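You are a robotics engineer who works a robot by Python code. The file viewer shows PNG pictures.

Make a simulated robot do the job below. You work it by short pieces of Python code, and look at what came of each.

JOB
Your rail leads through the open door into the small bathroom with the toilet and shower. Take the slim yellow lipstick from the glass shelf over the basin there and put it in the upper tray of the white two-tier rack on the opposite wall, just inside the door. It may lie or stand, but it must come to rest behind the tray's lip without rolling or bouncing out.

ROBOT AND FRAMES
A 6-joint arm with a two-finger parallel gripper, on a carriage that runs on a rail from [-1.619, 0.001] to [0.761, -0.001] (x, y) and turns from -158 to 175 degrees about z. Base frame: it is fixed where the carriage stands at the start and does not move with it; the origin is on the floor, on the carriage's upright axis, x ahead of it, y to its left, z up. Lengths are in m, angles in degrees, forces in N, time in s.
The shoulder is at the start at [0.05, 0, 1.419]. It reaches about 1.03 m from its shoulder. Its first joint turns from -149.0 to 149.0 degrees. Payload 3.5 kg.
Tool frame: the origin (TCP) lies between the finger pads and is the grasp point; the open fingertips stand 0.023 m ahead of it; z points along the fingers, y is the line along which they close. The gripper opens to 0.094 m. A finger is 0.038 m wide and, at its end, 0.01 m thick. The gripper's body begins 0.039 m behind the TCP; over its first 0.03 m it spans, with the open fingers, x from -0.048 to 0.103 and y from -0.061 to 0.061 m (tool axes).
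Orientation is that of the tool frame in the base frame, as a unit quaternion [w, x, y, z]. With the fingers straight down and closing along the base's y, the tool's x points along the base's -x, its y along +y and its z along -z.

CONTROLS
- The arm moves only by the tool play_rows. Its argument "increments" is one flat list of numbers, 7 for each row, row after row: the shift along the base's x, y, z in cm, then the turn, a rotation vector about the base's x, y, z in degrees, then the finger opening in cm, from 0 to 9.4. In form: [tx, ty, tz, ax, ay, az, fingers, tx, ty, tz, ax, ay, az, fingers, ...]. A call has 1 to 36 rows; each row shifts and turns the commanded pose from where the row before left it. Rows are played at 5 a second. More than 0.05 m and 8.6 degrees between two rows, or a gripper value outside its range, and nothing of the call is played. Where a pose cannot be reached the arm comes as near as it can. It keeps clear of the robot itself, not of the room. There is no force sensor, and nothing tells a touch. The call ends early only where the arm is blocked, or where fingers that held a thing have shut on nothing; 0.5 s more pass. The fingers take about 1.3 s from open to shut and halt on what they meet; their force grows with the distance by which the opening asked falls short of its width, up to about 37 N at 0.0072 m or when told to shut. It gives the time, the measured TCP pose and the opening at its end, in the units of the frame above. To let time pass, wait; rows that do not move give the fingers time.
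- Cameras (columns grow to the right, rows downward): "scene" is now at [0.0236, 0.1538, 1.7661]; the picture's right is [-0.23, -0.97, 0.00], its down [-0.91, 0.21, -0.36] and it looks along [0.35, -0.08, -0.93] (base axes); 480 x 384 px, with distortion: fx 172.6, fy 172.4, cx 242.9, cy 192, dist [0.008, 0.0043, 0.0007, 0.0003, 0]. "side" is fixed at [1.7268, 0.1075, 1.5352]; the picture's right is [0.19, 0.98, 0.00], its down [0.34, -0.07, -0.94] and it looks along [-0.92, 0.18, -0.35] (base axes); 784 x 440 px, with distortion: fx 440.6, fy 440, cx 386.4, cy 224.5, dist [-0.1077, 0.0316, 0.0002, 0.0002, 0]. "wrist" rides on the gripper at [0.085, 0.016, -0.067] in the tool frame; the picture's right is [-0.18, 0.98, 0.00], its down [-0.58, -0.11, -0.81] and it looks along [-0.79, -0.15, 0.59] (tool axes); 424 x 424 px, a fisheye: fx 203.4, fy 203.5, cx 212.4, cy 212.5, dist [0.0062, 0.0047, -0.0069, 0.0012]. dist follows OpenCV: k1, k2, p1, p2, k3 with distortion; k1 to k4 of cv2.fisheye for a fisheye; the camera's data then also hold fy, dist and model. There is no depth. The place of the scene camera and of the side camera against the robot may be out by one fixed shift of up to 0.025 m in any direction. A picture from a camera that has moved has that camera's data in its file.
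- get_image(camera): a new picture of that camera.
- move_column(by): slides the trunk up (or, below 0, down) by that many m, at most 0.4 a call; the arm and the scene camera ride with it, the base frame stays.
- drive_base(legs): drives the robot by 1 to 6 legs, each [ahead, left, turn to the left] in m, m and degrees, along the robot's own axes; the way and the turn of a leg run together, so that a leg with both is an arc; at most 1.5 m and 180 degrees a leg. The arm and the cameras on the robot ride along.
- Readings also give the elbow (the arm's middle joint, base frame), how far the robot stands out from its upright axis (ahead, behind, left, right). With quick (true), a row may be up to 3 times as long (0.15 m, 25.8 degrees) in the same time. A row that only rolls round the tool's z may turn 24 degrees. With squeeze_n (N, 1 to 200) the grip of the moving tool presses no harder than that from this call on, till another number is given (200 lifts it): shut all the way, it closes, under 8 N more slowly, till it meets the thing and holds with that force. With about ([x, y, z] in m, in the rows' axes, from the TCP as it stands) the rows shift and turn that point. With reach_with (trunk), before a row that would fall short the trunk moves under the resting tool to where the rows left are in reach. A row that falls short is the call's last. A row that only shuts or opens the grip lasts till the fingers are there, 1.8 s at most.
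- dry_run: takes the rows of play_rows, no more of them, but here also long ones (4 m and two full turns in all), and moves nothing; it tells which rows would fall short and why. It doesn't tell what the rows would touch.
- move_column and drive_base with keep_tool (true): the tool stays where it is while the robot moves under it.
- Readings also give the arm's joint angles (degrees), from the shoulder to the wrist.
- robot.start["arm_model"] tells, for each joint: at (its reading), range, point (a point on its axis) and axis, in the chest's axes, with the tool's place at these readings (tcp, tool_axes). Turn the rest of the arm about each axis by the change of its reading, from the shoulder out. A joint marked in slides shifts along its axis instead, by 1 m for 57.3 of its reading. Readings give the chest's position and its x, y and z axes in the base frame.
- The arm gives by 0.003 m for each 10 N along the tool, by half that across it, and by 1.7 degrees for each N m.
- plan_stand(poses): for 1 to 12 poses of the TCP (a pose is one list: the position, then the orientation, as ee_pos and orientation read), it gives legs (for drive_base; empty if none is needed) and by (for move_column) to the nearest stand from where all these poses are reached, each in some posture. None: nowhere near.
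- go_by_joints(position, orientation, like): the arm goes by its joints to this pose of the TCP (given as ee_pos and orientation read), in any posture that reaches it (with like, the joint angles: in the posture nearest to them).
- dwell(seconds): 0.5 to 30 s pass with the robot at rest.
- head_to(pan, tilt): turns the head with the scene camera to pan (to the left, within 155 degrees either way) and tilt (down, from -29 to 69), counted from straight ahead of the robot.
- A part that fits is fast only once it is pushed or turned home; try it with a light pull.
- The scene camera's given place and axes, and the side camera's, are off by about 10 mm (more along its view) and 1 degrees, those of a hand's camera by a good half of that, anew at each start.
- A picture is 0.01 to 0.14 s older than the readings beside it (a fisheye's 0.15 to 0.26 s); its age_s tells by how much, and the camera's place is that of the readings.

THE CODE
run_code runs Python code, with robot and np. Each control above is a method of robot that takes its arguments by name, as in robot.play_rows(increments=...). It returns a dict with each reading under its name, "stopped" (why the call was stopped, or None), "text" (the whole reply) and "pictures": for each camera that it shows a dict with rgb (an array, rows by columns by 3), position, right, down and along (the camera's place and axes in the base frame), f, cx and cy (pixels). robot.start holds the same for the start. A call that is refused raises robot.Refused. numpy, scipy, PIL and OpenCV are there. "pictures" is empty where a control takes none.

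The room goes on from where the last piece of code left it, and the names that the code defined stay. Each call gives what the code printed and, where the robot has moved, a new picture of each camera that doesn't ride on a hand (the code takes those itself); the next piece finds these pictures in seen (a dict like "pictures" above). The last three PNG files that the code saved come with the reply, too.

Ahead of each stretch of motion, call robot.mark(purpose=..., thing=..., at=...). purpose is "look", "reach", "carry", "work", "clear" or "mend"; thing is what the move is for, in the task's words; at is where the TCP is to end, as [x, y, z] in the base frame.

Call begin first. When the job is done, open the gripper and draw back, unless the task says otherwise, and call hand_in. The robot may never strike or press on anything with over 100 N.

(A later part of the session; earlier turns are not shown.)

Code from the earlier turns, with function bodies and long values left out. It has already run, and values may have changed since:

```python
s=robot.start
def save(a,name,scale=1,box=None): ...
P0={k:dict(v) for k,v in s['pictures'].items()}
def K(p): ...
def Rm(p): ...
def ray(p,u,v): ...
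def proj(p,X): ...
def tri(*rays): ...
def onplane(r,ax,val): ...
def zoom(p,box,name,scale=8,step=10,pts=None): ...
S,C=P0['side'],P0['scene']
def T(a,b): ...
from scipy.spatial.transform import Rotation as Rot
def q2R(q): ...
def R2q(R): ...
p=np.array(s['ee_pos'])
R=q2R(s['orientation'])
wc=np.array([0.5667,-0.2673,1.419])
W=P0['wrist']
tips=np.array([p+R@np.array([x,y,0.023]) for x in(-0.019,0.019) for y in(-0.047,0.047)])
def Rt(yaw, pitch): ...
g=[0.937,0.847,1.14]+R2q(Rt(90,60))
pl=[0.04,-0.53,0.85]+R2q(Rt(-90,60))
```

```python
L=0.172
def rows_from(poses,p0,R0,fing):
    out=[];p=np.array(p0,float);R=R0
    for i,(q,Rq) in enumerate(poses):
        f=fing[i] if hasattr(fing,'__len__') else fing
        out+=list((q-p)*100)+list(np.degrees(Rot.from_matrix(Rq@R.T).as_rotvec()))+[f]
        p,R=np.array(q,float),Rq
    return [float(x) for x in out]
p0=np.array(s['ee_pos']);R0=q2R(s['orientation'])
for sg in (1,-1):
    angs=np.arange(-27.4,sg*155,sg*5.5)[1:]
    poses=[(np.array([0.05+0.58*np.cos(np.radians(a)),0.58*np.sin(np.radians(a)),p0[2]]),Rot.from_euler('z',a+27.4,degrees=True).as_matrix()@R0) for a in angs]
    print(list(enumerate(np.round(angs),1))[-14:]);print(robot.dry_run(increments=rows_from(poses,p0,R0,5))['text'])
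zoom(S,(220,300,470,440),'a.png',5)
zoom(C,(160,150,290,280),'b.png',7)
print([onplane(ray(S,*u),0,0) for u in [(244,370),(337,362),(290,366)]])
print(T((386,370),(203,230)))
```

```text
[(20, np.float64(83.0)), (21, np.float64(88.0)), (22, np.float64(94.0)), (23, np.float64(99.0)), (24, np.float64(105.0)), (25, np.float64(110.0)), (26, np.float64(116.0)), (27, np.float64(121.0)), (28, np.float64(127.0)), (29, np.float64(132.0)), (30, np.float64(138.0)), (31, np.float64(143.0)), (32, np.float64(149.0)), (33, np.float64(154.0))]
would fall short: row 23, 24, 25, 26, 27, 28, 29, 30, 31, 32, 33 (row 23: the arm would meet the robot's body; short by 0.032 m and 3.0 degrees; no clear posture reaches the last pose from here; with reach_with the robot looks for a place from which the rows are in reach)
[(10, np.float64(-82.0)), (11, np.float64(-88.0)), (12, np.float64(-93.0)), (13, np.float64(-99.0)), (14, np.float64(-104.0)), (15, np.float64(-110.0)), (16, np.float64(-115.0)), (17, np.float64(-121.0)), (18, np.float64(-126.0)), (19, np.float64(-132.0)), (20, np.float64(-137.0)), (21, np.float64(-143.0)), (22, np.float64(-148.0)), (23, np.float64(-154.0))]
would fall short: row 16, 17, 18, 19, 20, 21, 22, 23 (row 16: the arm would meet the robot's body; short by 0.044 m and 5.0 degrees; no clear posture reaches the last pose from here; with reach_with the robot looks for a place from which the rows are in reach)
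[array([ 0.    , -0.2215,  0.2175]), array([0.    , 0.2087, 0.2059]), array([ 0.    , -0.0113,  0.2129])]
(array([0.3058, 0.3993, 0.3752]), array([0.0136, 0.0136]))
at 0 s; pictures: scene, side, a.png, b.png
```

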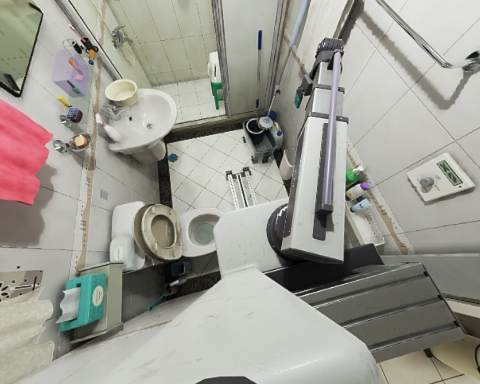

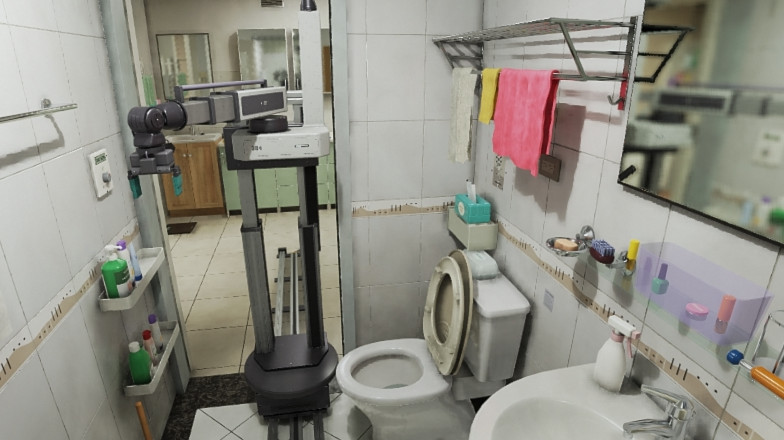

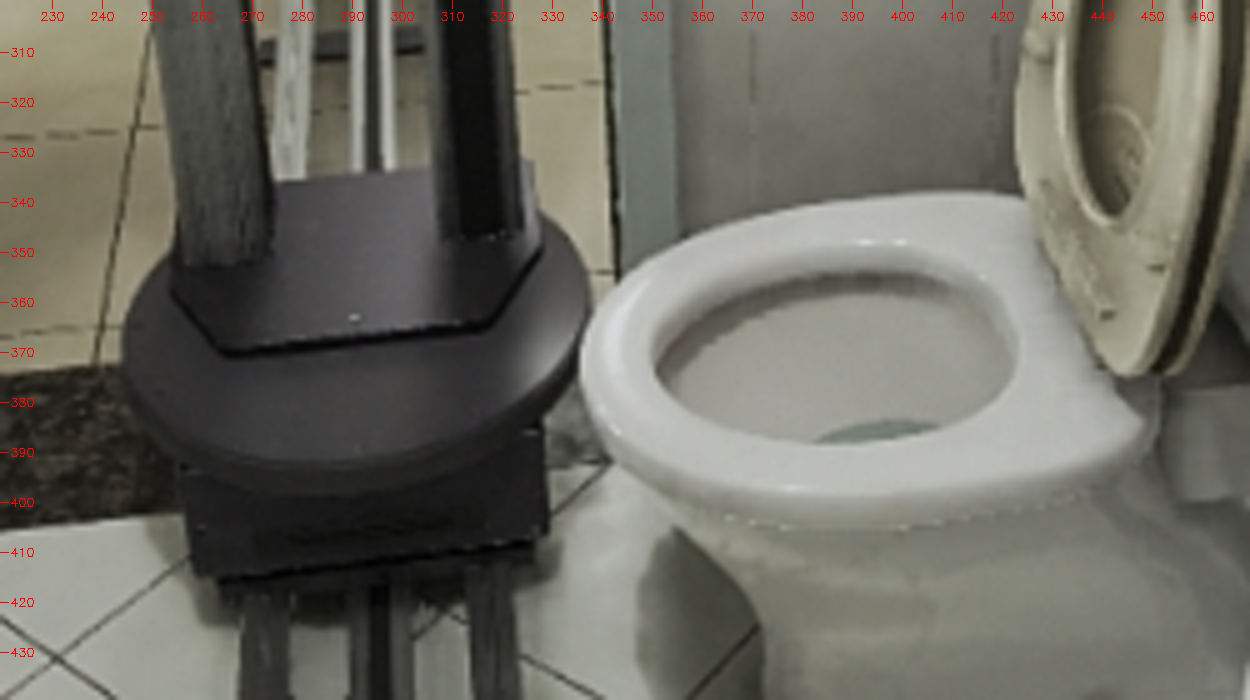

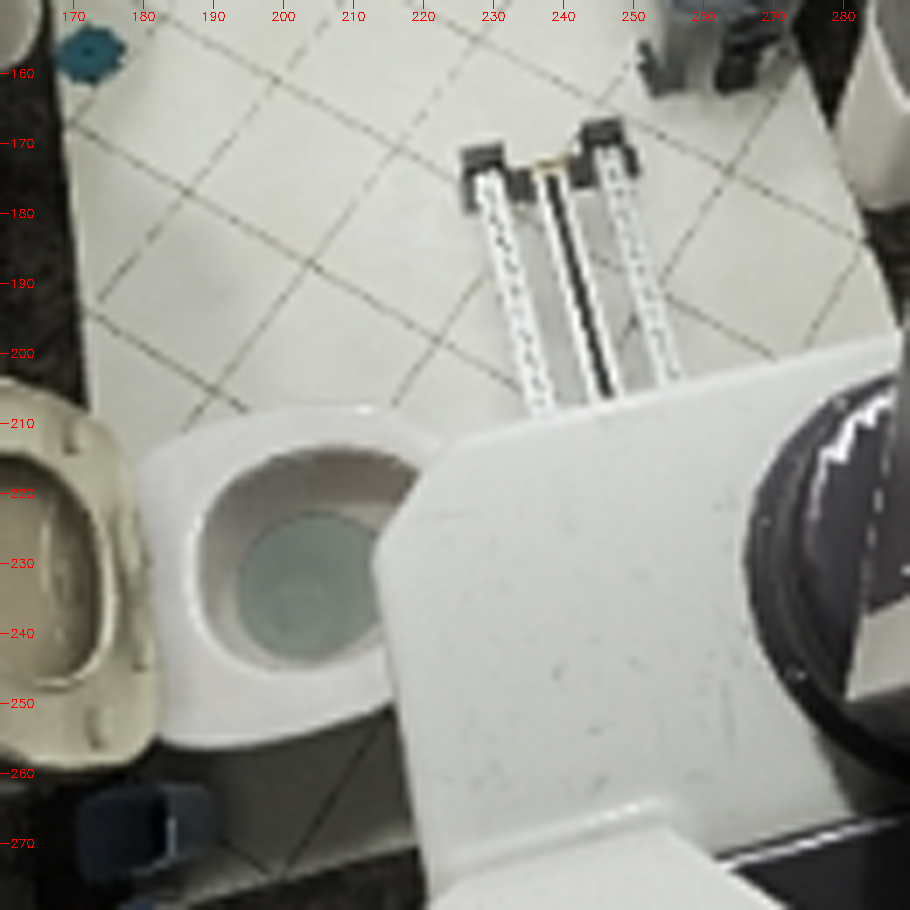

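```python
robot.mark(purpose="reach",thing="yellow lipstick",at=[0.937,0.847,1.137])
r=robot.drive_base(legs=[[0.55,0,0]])
print(r['text'])
def grab(c,n=1):
    ps=[robot.get_image(camera=c)['pictures'][c] for i in range(n)]
    p=dict(ps[-1]); p['rgb']=np.mean([q['rgb'] for q in ps],0).round().astype(np.uint8); return p
```

```text
clock: 3.5
ee_pos: [1.1193, -0.2665, 1.2473]
orientation: [-0.001, -0.001, 1.0, 0.0]
width: 0.0939
joint angles: [27.4, 0.0, 5.2, 5.2, 0.0, -90.0, -27.4]
elbow: [1.0334, -0.2217, 1.4193]
trunk travel left (down, up): [-0.944, 0.026]
robot x, y, heading: [0.5531, -0.0039, 0.1]
stands out: [0.617, 2.381, 0.237, 0.328]
chest position: [0.5529, -0.0008, 1.42]
chest axes: [[1.0, 0.0011, -0.0006], [-0.0011, 1.0, 0.0], [0.0006, 0.0, 1.0]]
head pan, tilt: [-13.3, 68.8]
at 3 s; pictures: scene, side
```

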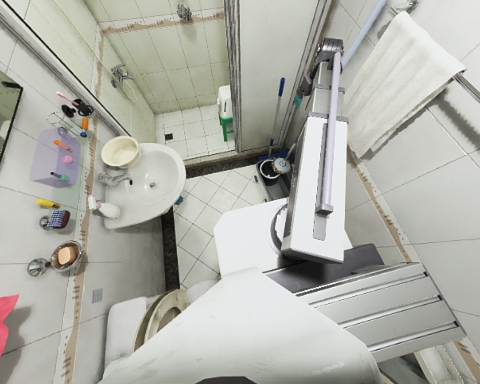

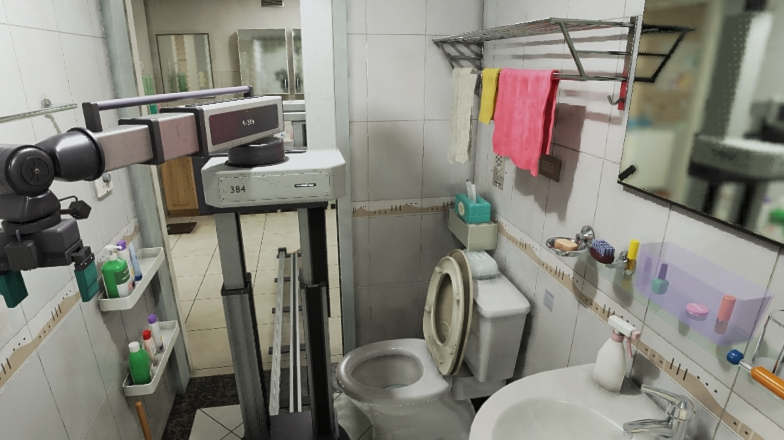

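```python
r1=r
C1=grab('scene',3);S1=grab('side',3);W1=grab('wrist',2)
print({k:v for k,v in C1.items() if k!='rgb'})
zoom(C1,(15,110,115,285),'a.png',8)
p=np.array(r['ee_pos']);R=q2R(r['orientation'])
tips=np.array([p+R@np.array([x,y,0.023]) for x in(-0.019,0.019) for y in(-0.047,0.047,-0.057,0.057)])
zoom(S1,(0,130,130,320),'b.png',6,pts=proj(S1,tips))
save(W1['rgb'],'c.png',2)
```

```text
{'position': array([0.5764, 0.1538, 1.7661]), 'right': array([-0.2284, -0.9736,  0.0001]), 'down': array([-0.9076,  0.2129, -0.3619]), 'along': array([ 0.3523, -0.0828, -0.9322]), 'f': 172.6, 'cx': 242.9, 'cy': 192.0, 'fy': 172.4, 'dist': array([0.008 , 0.0043, 0.0007, 0.0003, 0.    ]), 'model': 'radial', 'age_s': 0.018}
at 3 s; pictures: a.png, b.png, c.png
```

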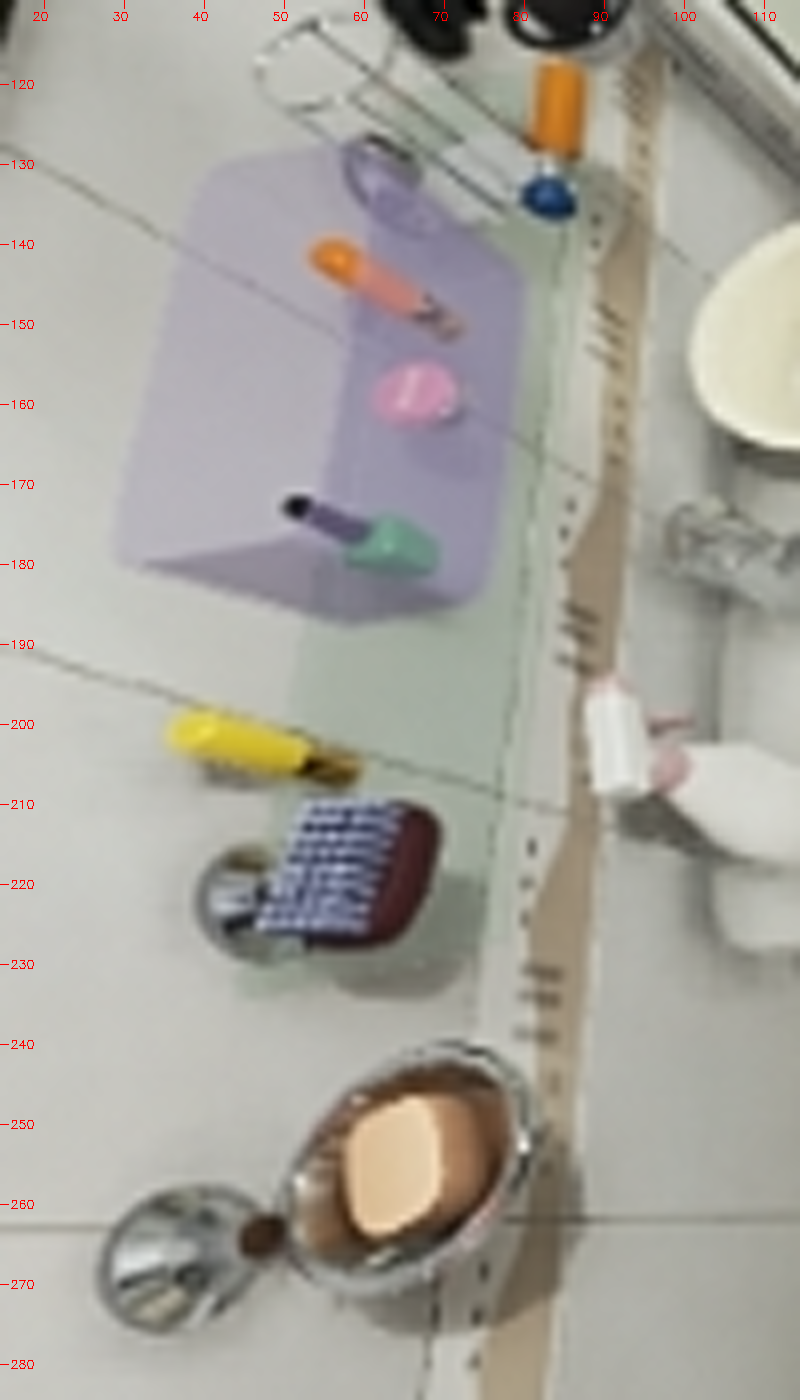

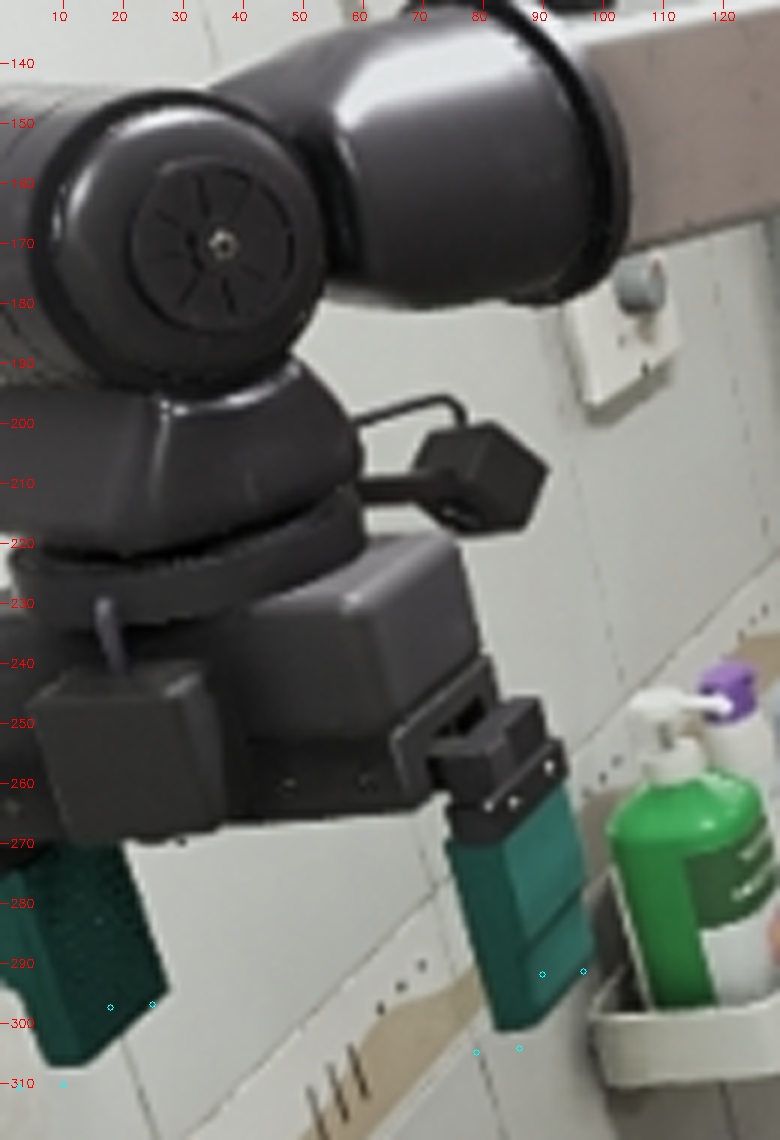

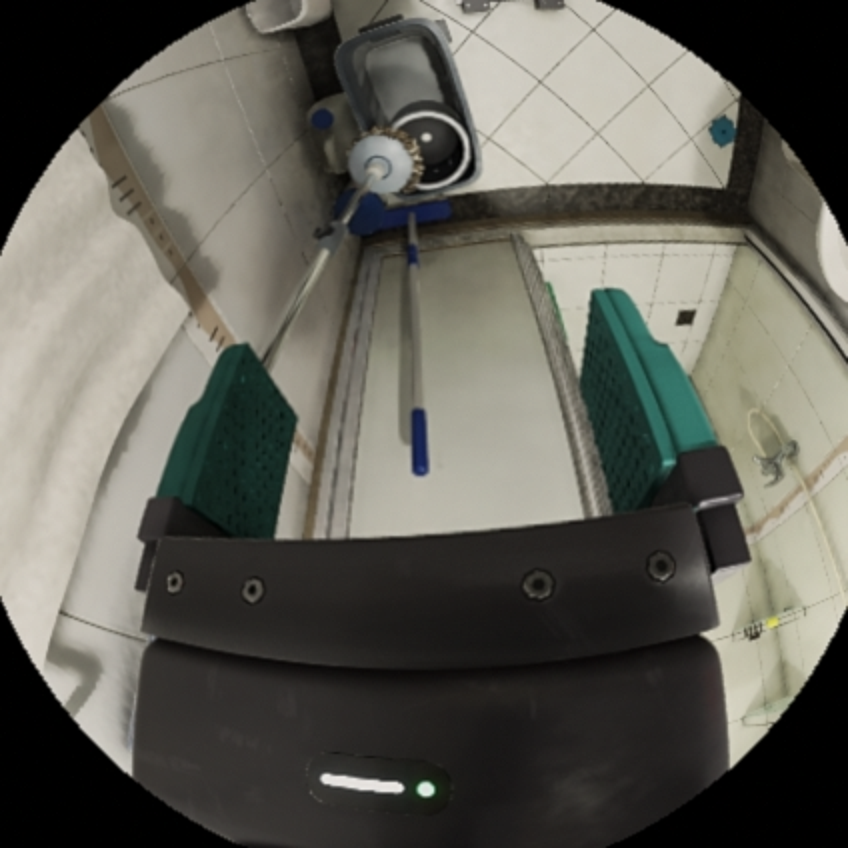

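```python
from scipy.optimize import least_squares
def corr(p,e):
    q=dict(p);R=Rm(p);q['position']=np.array(p['position'])+R@e[:3]
    R=R@Rot.from_rotvec(e[3:]).as_matrix();q['right'],q['down'],q['along']=R.T;return q
V={'S':(S,0),'C':(C,1),'C1':(C1,1),'W':(W,2),'W1':(W1,2)}
obs={
'lip top':{'S':(634.6,240.5),'C':(58.8,97.2),'C1':(38.7,200.8)},
'lip base':{'S':(628.8,268),'C1':(57,205.7)},
'polish':{'S':(664.3,263.7),'C':(67.5,80.5),'C1':(51.3,172.8)},
'soap':{'S':(565.5,242),'C':(79,140.5),'C1':(63.5,255)},
'pink':{'S':(696.5,306.5),'C':(78,77),'C1':(66,158.2)},
'ball':{'S':(734.3,356.5),'C':(91,61.7),'C1':(83,134.2)},
'coral top':{'S':(729,297),'C':(69.5,60),'C1':(56,141.5)},
'purple':{'S':(121,242),'C':(366,185.5)},
'pump':{'S':(109,246),'C':(360,167.5)},
'tubecap':{'S':(138,278),'C':(352,209.5)},
'tubetop':{'S':(130,242),'C':(368.5,201)},
'knob':{'S':(107,177),'C':(426,183)},
'tray corner':{'S':(139.5,248.5),'C':(384,242.5)},
'brush c1':{'S':(604,249),'C1':(59.5,210)},
'brush c2':{'S':(614,248),'C1':(52.5,210)},
'drain':{'C':(172.5,157.3),'W':(349,128.5),'W1':(360.7,65.3)},
'mophead':{'C':(265.5,122.7),'W':(210.7,165.5),'W1':(187,84.5)},
'bluecap':{'C':(279,133),'W':(188.7,144.3),'W1':(160.5,59.3)},
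'mirror':{'S':(618,182),'C':(19,96)},
}
def tp(r,v): return np.array(r['ee_pos'])+q2R(r['orientation'])@np.array(v)
known=[('S',tp(s,[-.019,-.047,.023]),(137.3,198.3)),('S',tp(s,[.019,-.047,.023]),(141.3,194.3)),('S',tp(s,[-.019,.047,.023]),(174.5,195.7)),
('S',tp(r1,[-.019,-.047,.023]),(13,307.5)),('S',tp(r1,[.019,-.047,.023]),(27.7,294.7)),('S',tp(r1,[-.019,.047,.023]),(82.5,301.3)),
('W',tp(s,[.019,-.047,.023]),(123.3,171)),('W',tp(s,[-.019,-.047,.023]),(148,208.5)),('W',tp(s,[.019,.047,.023]),(295.3,144.5)),('W',tp(s,[-.019,.047,.023]),(290.3,192))]
def BA(verbose=True):
    names=list(obs)
    X0=[tri(*[ray(V[v][0],*u) for v,u in obs[n].items()])[0] for n in names]
    sig=np.array([[.012]*3+[.017]*3]*2+[[.006]*3+[.01]*3])
    def f(x):
        E=x[:18].reshape(3,6);X=x[18:].reshape(-1,3);cam={k:corr(p,E[i]) for k,(p,i) in V.items()}
        res=[(E/sig).ravel()*0.6]
        for n,Xi in zip(names,X):
            for v,u in obs[n].items(): res.append(proj(cam[v],Xi)[0]-u)
        for v,Xi,u in known: res.append(proj(cam[v],Xi)[0]-u)
        return np.concatenate(res)
    sol=least_squares(f,np.r_[np.zeros(18),np.ravel(X0)],loss='soft_l1',x_scale=0.01)
    E=sol.x[:18].reshape(3,6);X=dict(zip(names,sol.x[18:].reshape(-1,3)))
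    if verbose:
        print(E);res=sol.fun[18:].reshape(-1,2);i=0
        for n in names: 
            k=len(obs[n]);print(n,X[n],np.round(res[i:i+k].ravel(),1));i+=k
        print(np.round(res[i:].ravel(),1))
    return E,X
E,X=BA()
c1=corr(C1,E[1]);sc=corr(S,E[0])
zs=X['lip base'][2]
print('shelf back',[onplane(ray(c1,*u),2,zs) for u in [(52.5,188),(44.5,233)]],'front',[onplane(ray(c1,*u),2,zs) for u in [(81,190),(74.5,232)]])
print('box',tri(ray(sc,668,241.5),ray(c1,29.5,179.5)),tri(ray(sc,639,244.5),ray(c1,55,176)))
print('brush body end',onplane(ray(c1,64,209.7),2,zs+0.02))
```

```text
[[ 0.0001  0.0107 -0.0069  0.0037  0.0017  0.0111]
 [ 0.0103  0.0048 -0.0104  0.0079  0.0004  0.0081]
 [ 0.0019 -0.0041  0.0078 -0.0072 -0.0082  0.0025]]
lip top [0.9562 0.8447 1.1495] [-0.1  0.2  0.1 -0.1 -0.3 -0.1]
lip base [0.9567 0.8441 1.0806] [ 0.2 -0.2  0.4  0.2]
polish [1.0744 0.8211 1.147 ] [-0.1  0.1 -0.1  0.1 -0.  -0.1]
soap [0.7499 0.8056 1.0673] [-0.1  0.1 -0.1 -0.3  0.   0.2]
pink [1.1729 0.8188 1.1017] [-0.1  0.1 -0.2 -0.4  0.   0.3]
ball [1.3061 0.7642 1.0927] [ 0.2 -0.2  0.1  0.1  0.5  0.2]
coral top [1.2283 0.8198 1.1525] [ 0.  -0.1  0.3  0.2 -0.1 -0.1]
purple [ 0.21   -0.5362  0.9729] [-0.2 -0.1 -0.3  0.2]
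pump [ 0.3033 -0.5375  0.9958] [-0.1 -0.1 -0.1  0.1]
tubecap [ 0.1344 -0.5364  0.7947] [-0. -0. -0.  0.]
tubetop [ 0.1375 -0.5341  0.943 ] [ 0.1  0.   0.1 -0.1]
knob [ 0.1163 -0.5731  1.185 ] [ 0.1  0.1  0.1 -0.1]
tray corner [-0.0714 -0.5855  0.8346] [ 0.  0.  0. -0.]
brush c1 [0.9164 0.7973 1.1169] [ 0. -0.  0.  0.]
brush c2 [0.9218 0.8208 1.1192] [-0.   0.  -0.1 -0. ]
drain [ 1.3433  0.7047 -0.0088] [-0.3  0.2 -0.2  0.4 -0.  -0.2]
mophead [ 1.3387 -0.4356  0.2941] [ 0.5 -1.3 -0.6 -0.5  0.8 -0. ]
bluecap [ 1.1785 -0.5383  0.2547] [-0.2  0.5  0.1  0.3 -0.2 -0. ]
mirror [0.8339 0.8749 1.256 ] [-0.1  0.1 -0.1 -0.1]
[-0.3 -0.1  0.3 -0.2 -0.  -0.2  0.5  0.   0.2 -0.1 -0.9  0.3 -0.2 -0.5
  1.7  1.   0.1 -0.8 -0.9  0.8]
shelf back [array([1.0474, 0.876 , 1.0806]), array([0.8507, 0.8745, 1.0806])] front [array([1.0091, 0.7588, 1.0806]), array([0.8269, 0.7647, 1.0806])]
box (array([1.0363, 0.8588, 1.1781]), [np.float64(0.0002870349420207918), np.float64(0.0002870349420213353)]) (array([1.0357, 0.7801, 1.1755]), [np.float64(0.003752905618937013), np.float64(0.0037529056189371506)])
brush body end [0.9223 0.7969 1.1006]
at 3 s; pictures: none, as the robot has not moved
```

```python
def pose(r): return np.array(r['ee_pos'],float),q2R(r['orientation'])
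def wristc(r): p,R=pose(r); return p-L*R[:,2]
def sm(t): t=np.clip(t,0,1); return t*t*(3-2*t)
def timed(fn,vmax=0.045,wmax=7.5,ramp=3,nmin=3):
    ts=np.linspace(0,1,600);ps=[fn(t) for t in ts]
    d=[max(np.linalg.norm(b[0]-a[0])/vmax,np.degrees(Rot.from_matrix(b[1]@a[1].T).magnitude())/wmax,1e-9) for a,b in zip(ps,ps[1:])]
    c=np.r_[0,np.cumsum(d)];n=nmin
    while True:
        w=np.array([min(1,(i+1)/(ramp+1),(n-i)/(ramp+1)) for i in range(n)])
        if w.sum()>=c[-1]: break
        n+=1
    tt=np.interp(np.cumsum(w)/w.sum()*c[-1],c,ts)
    return [fn(t) for t in tt],tt
robot.mark(purpose="reach",thing="yellow lipstick",at=[0.956,0.845,1.136])
r=robot.move_column(by=round(1.136+L*np.sin(np.radians(60))-wristc(r)[2],4))
print(r['text'])
w0=wristc(r);sh=np.array(r['chest position'])+[0.05,0,0]
w1=np.array([0.956,0.755-L*np.cos(np.radians(45)),w0[2]])
def pol(w): d=w-sh; return np.hypot(d[0],d[1]),np.arctan2(d[1],d[0])
(ra,aa),(rb,ab)=pol(w0),pol(w1)
def fn(t):
    e=1-(1-t)**1.6
    a=aa+(ab-aa)*e; rr=ra+(rb-ra)*t**2.5
    R=Rt(90*e,90-45*sm(t*1.1))
    w=np.array([sh[0]+rr*np.cos(a),sh[1]+rr*np.sin(a),w0[2]])
    return w+L*R[:,2],R
poses,tt=timed(fn)
rows=rows_from(poses,*pose(r),9.4-5.4*np.clip(tt*2,0,1))
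print(len(poses),np.array([q for q,_ in poses])[::3])
d=robot.dry_run(increments=rows);print(d['text'])
if 'fall short: row' not in d['text']:
    r=robot.play_rows(increments=rows);print(r['text'])
    r2=r;W2=grab('wrist',3);S2=grab('side',3);C2=grab('scene',3)
    save(W2['rgb'],'a.png',2.5)
    zoom(S2,(440,130,720,340),'b.png',5)
```

```text
clock: 5.5
ee_pos: [1.121, -0.2668, 1.1119]
orientation: [-0.001, -0.001, 1.0, 0.0]
width: 0.0939
joint angles: [27.4, 0.0, 5.2, 5.2, 0.0, -90.0, -27.4]
elbow: [1.0323, -0.2222, 1.2863]
trunk travel left (down, up): [-0.81, 0.16]
robot x, y, heading: [0.5534, -0.0039, 0.1]
stands out: [0.616, 2.381, 0.237, 0.328]
chest position: [0.5523, -0.0003, 1.2855]
chest axes: [[1.0, 0.0011, 0.0001], [-0.0011, 1.0, 0.0], [-0.0001, 0.0, 1.0]]
head pan, tilt: [-13.3, 68.8]
28 [[ 1.1263 -0.257   1.1119]
 [ 1.1646 -0.1659  1.1119]
 [ 1.1975 -0.0384  1.1124]
 [ 1.2091  0.0928  1.1142]
 [ 1.1992  0.224   1.1187]
 [ 1.1685  0.3518  1.1264]
 [ 1.1187  0.4733  1.1375]
 [ 1.0531  0.5868  1.1507]
 [ 0.9787  0.6951  1.1617]
 [ 0.956   0.755   1.1623]]
every row is in reach
clock: 11.5
ee_pos: [0.9542, 0.7559, 1.1622]
orientation: [0.268, -0.654, 0.654, 0.27]
width: 0.0399
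joint angles: [-61.0, 0.0, 9.3, 9.3, 25.7, -52.0, -37.8]
elbow: [0.9053, 0.5478, 1.2852]
joints allow a turn about the tool's z of: [210.0, -130.0]
trunk travel left (down, up): [-0.81, 0.16]
robot x, y, heading: [0.5534, -0.0039, 0.1]
stands out: [0.454, 2.381, 0.785, 0.219]
chest position: [0.5524, -0.0002, 1.286]
chest axes: [[1.0, 0.0011, 0.0], [-0.0011, 1.0, -0.0001], [0.0, 0.0001, 1.0]]
head pan, tilt: [-13.3, 68.8]
at 12 s; pictures: scene, side, a.png, b.png
```

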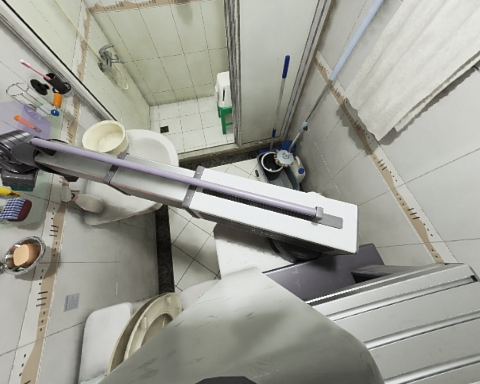

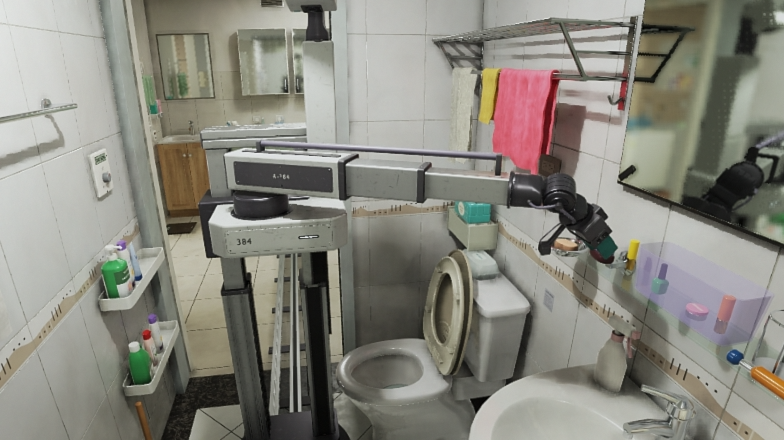

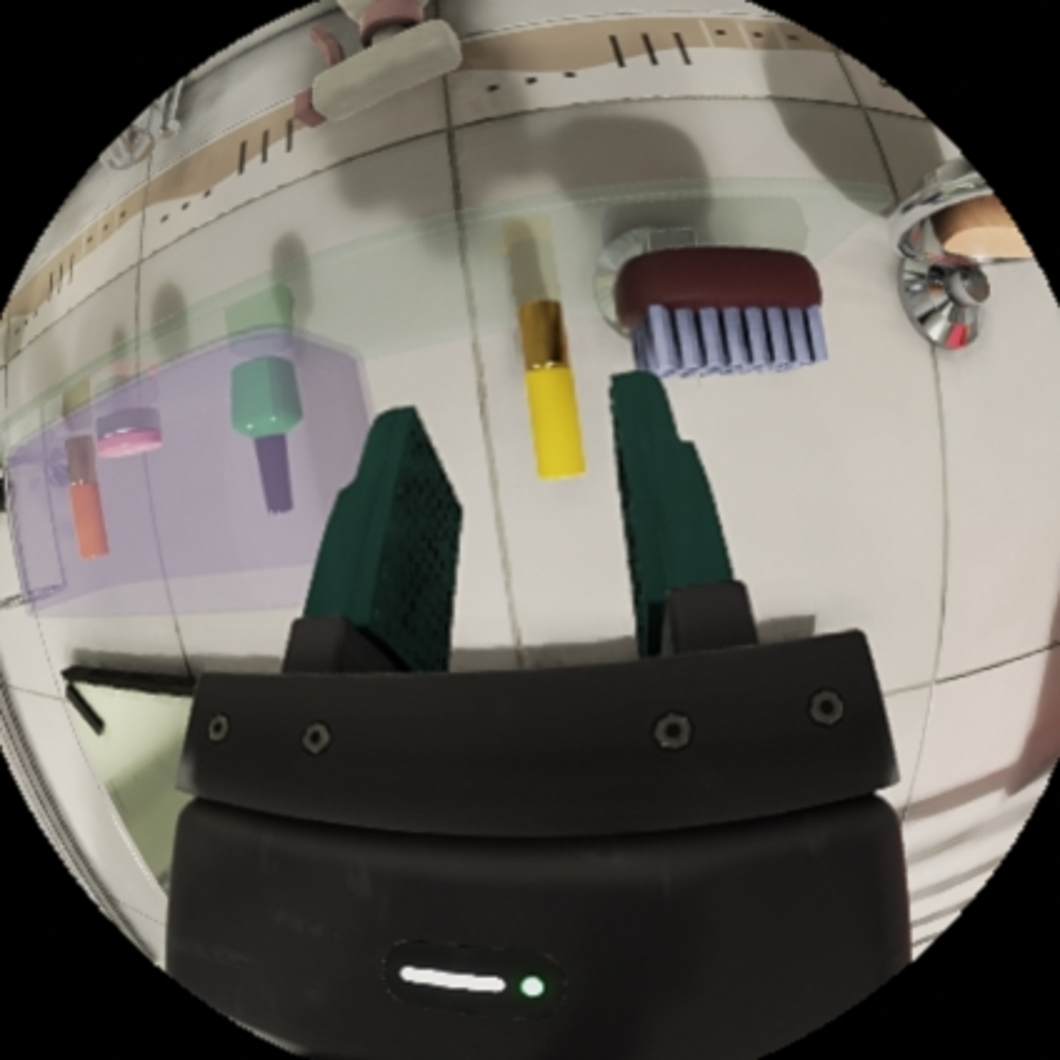

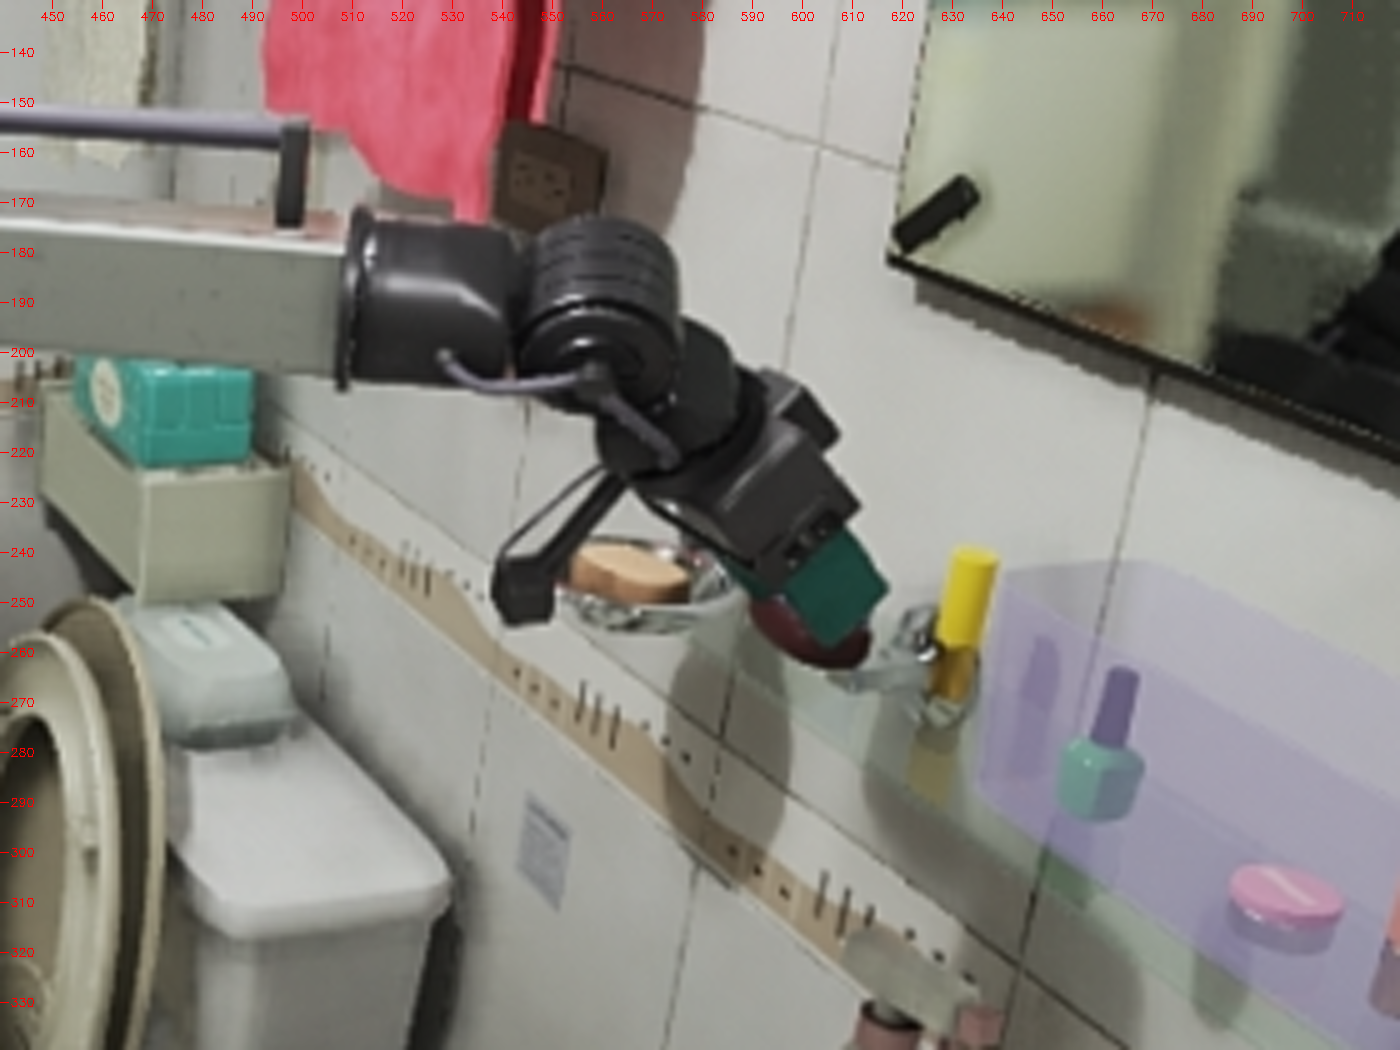

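```python
zoom(W2,(140,95,300,225),'a.png',8,pts=proj(corr(W2,E[2]),[X['lip top'],X['lip base']]+[tp(r2,[x,y,.023]) for x in(-.019,.019) for y in(-.02,.02)]))
zoom(S2,(580,225,650,285),'b.png',14,pts=proj(corr(S2,E[0]),[tp(r2,[x,y,.023]) for x in(-.019,.019) for y in(-.02,-.03)]))
```

```text
at 12 s; pictures: a.png, b.png
```

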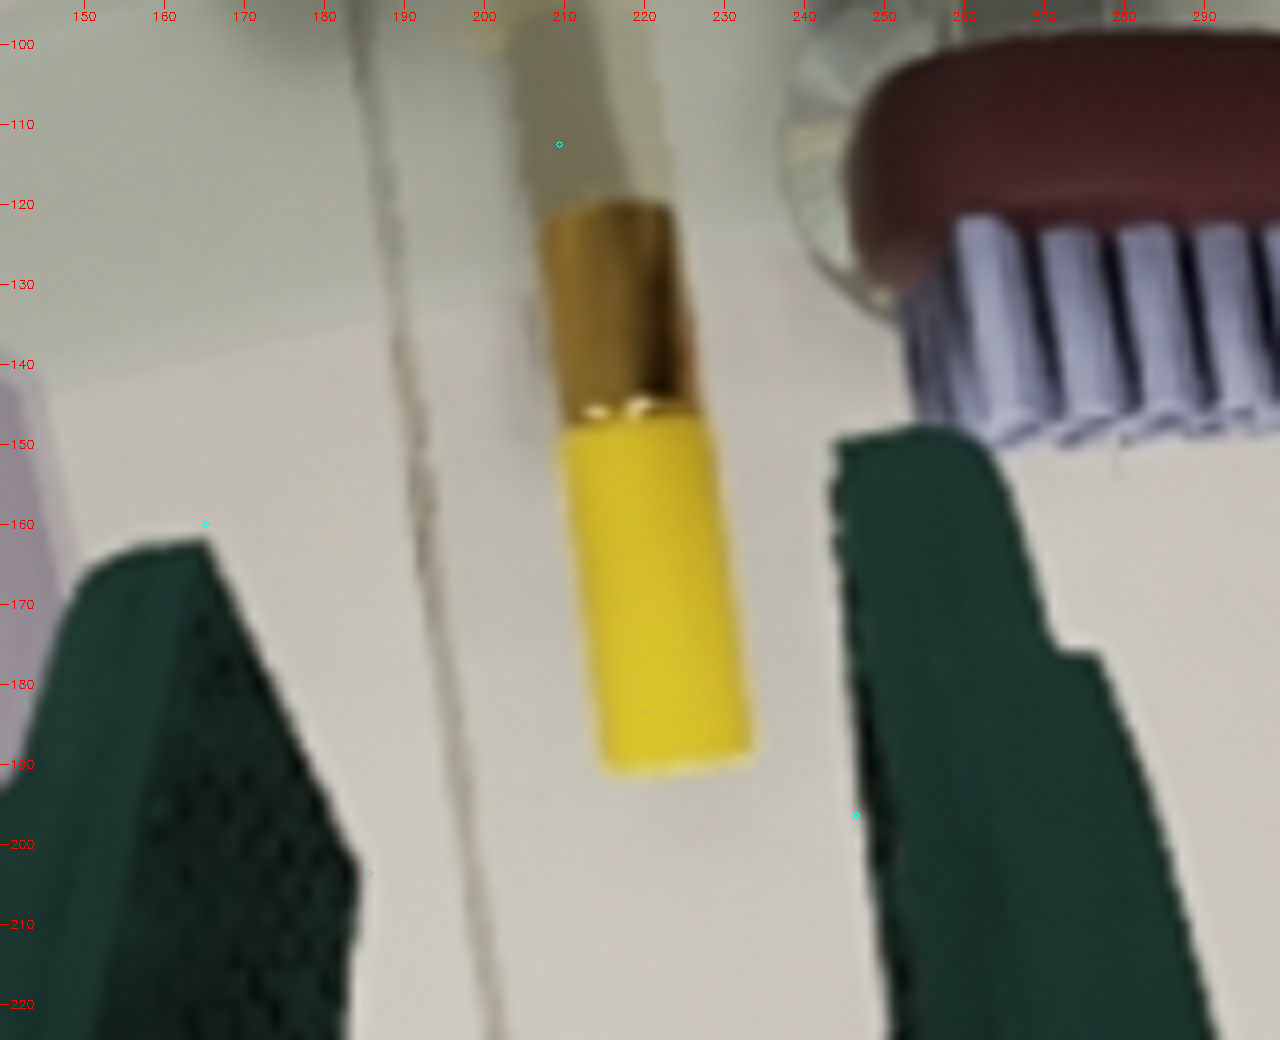

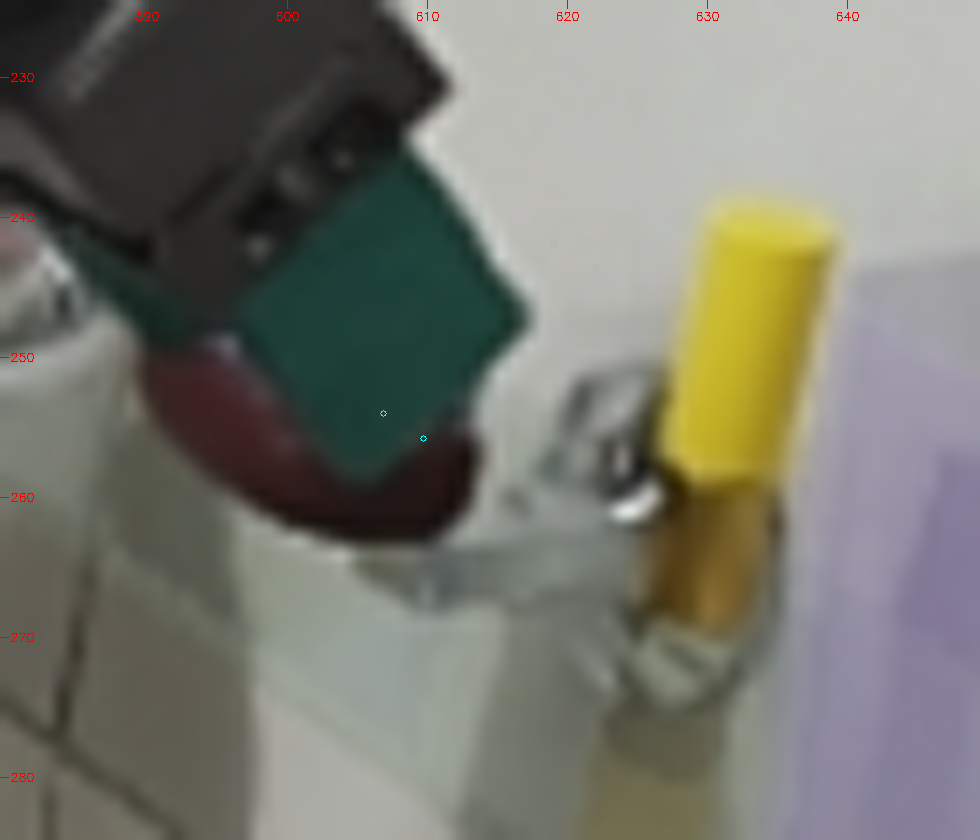

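```python
V['W2']=(W2,2)
obs['lip top']['W2']=(224.2,190.2);obs['lip base']['W2']=(215,122.3)
obs['polish']['W2']=(112,204);obs['pink']['W2']=(52,177);obs['coral top']['W2']=(37,221.5)
obs['brush c1']['W2']=(262,147)
known+=[('S',tp(r2,[.019,-.027,.023]),(605.3,259.5)),('S',tp(r2,[-.019,-.027,.023]),(617.6,247.3)),
('W2',tp(r2,[.019,-.02,.023]),(165.2,162)),('W2',tp(r2,[-.019,-.02,.023]),(184.6,202.8)),('W2',tp(r2,[.019,.02,.023]),(243.3,149.3))]
E,X=BA()
w2=corr(W2,E[2]);c1=corr(C1,E[1]);sc=corr(S,E[0])
y=X['lip top'][1]
print('dia',onplane(ray(w2,212,168),1,y)-onplane(ray(w2,231,166),1,y))
print('brush end',onplane(ray(w2,245,116),1,X['brush c1'][1]+0.012))
zs=X['lip base'][2]
print('shelf back',[onplane(ray(c1,*u),2,zs) for u in [(52.5,188),(44.5,233)]],onplane(ray(w2,190,134),2,zs))
print('box',tri(ray(sc,668,241.5),ray(c1,29.5,179.5)))
print('wall',tri(ray(sc,583.7,277.3),ray(w2,180,50.5)))
```

```text
[[ 0.0042  0.0052 -0.0137  0.0032  0.0023  0.0029]
 [-0.0054  0.0067 -0.0194  0.0093  0.0033  0.0051]
 [ 0.0012 -0.0048  0.0073 -0.0124 -0.0023  0.0036]]
lip top [0.9534 0.8564 1.1571] [ 0.1  0.4  0.4 -0.5 -0.3 -0.4  0.2  0. ]
lip base [0.9535 0.8562 1.088 ] [ 0.2 -0.3  0.4  0.1  0.  -0. ]
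polish [1.0697 0.8352 1.1536] [-0.1  0.  -0.1  0.1 -0.4  0.2 -0.2 -0. ]
soap [0.7461 0.8167 1.0747] [ 0.2 -0.   0.2 -0.4  0.1  0.4]
pink [1.1677 0.8362 1.1054] [-0.1  0.5 -0.4  0.3 -0.4  1.1 -0.2  0.3]
ball [1.3042 0.7796 1.0981] [ 0.2 -0.2  0.2  0.1  0.4  0.2]
coral top [1.2246 0.8357 1.1587] [-0.  -0.1  0.1  0.3 -0.6  0.  -0.3 -0.1]
purple [ 0.2134 -0.5339  0.9706] [-0.2 -0.1 -0.2  0.2]
pump [ 0.308  -0.5348  0.9943] [-0.1 -0.1 -0.1  0.1]
tubecap [ 0.1364 -0.5336  0.7911] [-0. -0. -0.  0.]
tubetop [ 0.1398 -0.5322  0.9401] [ 0.1  0.1  0.1 -0.1]
knob [ 0.1184 -0.5736  1.1832] [ 0.  0.  0. -0.]
tray corner [-0.0726 -0.5849  0.8297] [-0. -0. -0.  0.]
brush c1 [0.9174 0.8067 1.1262] [ 0.8 -0.   0.5 -1.3  0.3 -0. ]
brush c2 [0.9181 0.8325 1.1267] [ 0. -0.  0.  0.]
drain [ 1.3485  0.7159 -0.0093] [-0.1  0.  -0.3  0.   0.2 -0. ]
mophead [ 1.3439 -0.4295  0.2989] [ 0.9 -1.3 -0.7 -0.5  1.1 -0. ]
bluecap [ 1.1847 -0.5329  0.258 ] [ 0.1  0.4  0.   0.3  0.  -0. ]
mirror [0.8274 0.8868 1.2641] [-0.2  0.3 -0.2 -0.2]
[-0.5 -0.1  0.2 -0.1 -0.4  0.2  0.8 -0.2  0.4 -0.3 -1.3  0.6 -0.1 -0.2
  1.7  1.   0.1 -0.1 -1.3  0.9 -0.2 -0.3 -0.3 -0.1  0.2 -1.5  1.   0.9
 -1.9 -0.8]
dia [ 0.0188  0.     -0.0006]
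brush end [0.9256 0.8187 1.0973]
shelf back [array([1.0434, 0.8878, 1.088 ]), array([0.8474, 0.8859, 1.088 ])] [0.9866 0.886  1.088 ]
box (array([1.0324, 0.8713, 1.1857]), [np.float64(0.00022770377914502218), np.float64(0.00022770377914565435)])
wall (array([0.9541, 0.7343, 1.0803]), [np.float64(0.0042953420582107224), np.float64(0.004295342058210804)])
at 12 s; pictures: none, as the robot has not moved
```

```python
wall=tri(ray(sc,643.3,322.5),ray(w2,180,50.5));print(wall)
assert wall[0][1]>0.893
w0=wristc(r);pa,Ra=pose(r)
def fn(t):
    R=Rt(90,45+10*t**2.5); e=1-(1-t)**1.5
    return np.array([pa[0]+(0.9538-pa[0])*e,pa[1]+(0.8545-pa[1])*e,w0[2]+L*R[2,2]]),R
poses,tt=timed(fn,vmax=0.018,wmax=3,ramp=2)
rows=rows_from(poses,pa,Ra,3.4)
robot.mark(purpose="reach",thing="yellow lipstick",at=[0.9538,0.8545,1.143])
r=robot.play_rows(increments=rows);print(len(poses),r['text'])
r3=r;W3=grab('wrist',3);S3=grab('side',3)
zoom(W3,(100,20,330,290),'a.png',4,step=20,pts=proj(corr(W3,E[2]),[X['lip top'],X['lip base'],r['ee_pos']]))
zoom(S3,(540,180,700,310),'b.png',7)
```

```text
(array([0.99  , 0.902 , 0.9521]), [np.float64(0.0010952169985768516), np.float64(0.00109521699857675)])
9 clock: 13.6
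ee_pos: [0.9529, 0.8531, 1.1447]
orientation: [-0.217, 0.674, -0.673, -0.215]
width: 0.0339
joint angles: [-65.0, 0.0, 12.3, 12.3, 16.7, -58.1, -29.8]
elbow: [0.9111, 0.665, 1.2826]
joints allow a turn about the tool's z of: [200.0, -140.0]
trunk travel left (down, up): [-0.81, 0.16]
robot x, y, heading: [0.5534, -0.0039, 0.1]
stands out: [0.452, 2.381, 0.882, 0.218]
chest position: [0.5516, 0.0004, 1.2854]
chest axes: [[1.0, 0.0011, 0.0], [-0.0011, 1.0, -0.0001], [0.0, 0.0001, 1.0]]
head pan, tilt: [-13.3, 68.8]
at 14 s; pictures: scene, side, a.png, b.png
```

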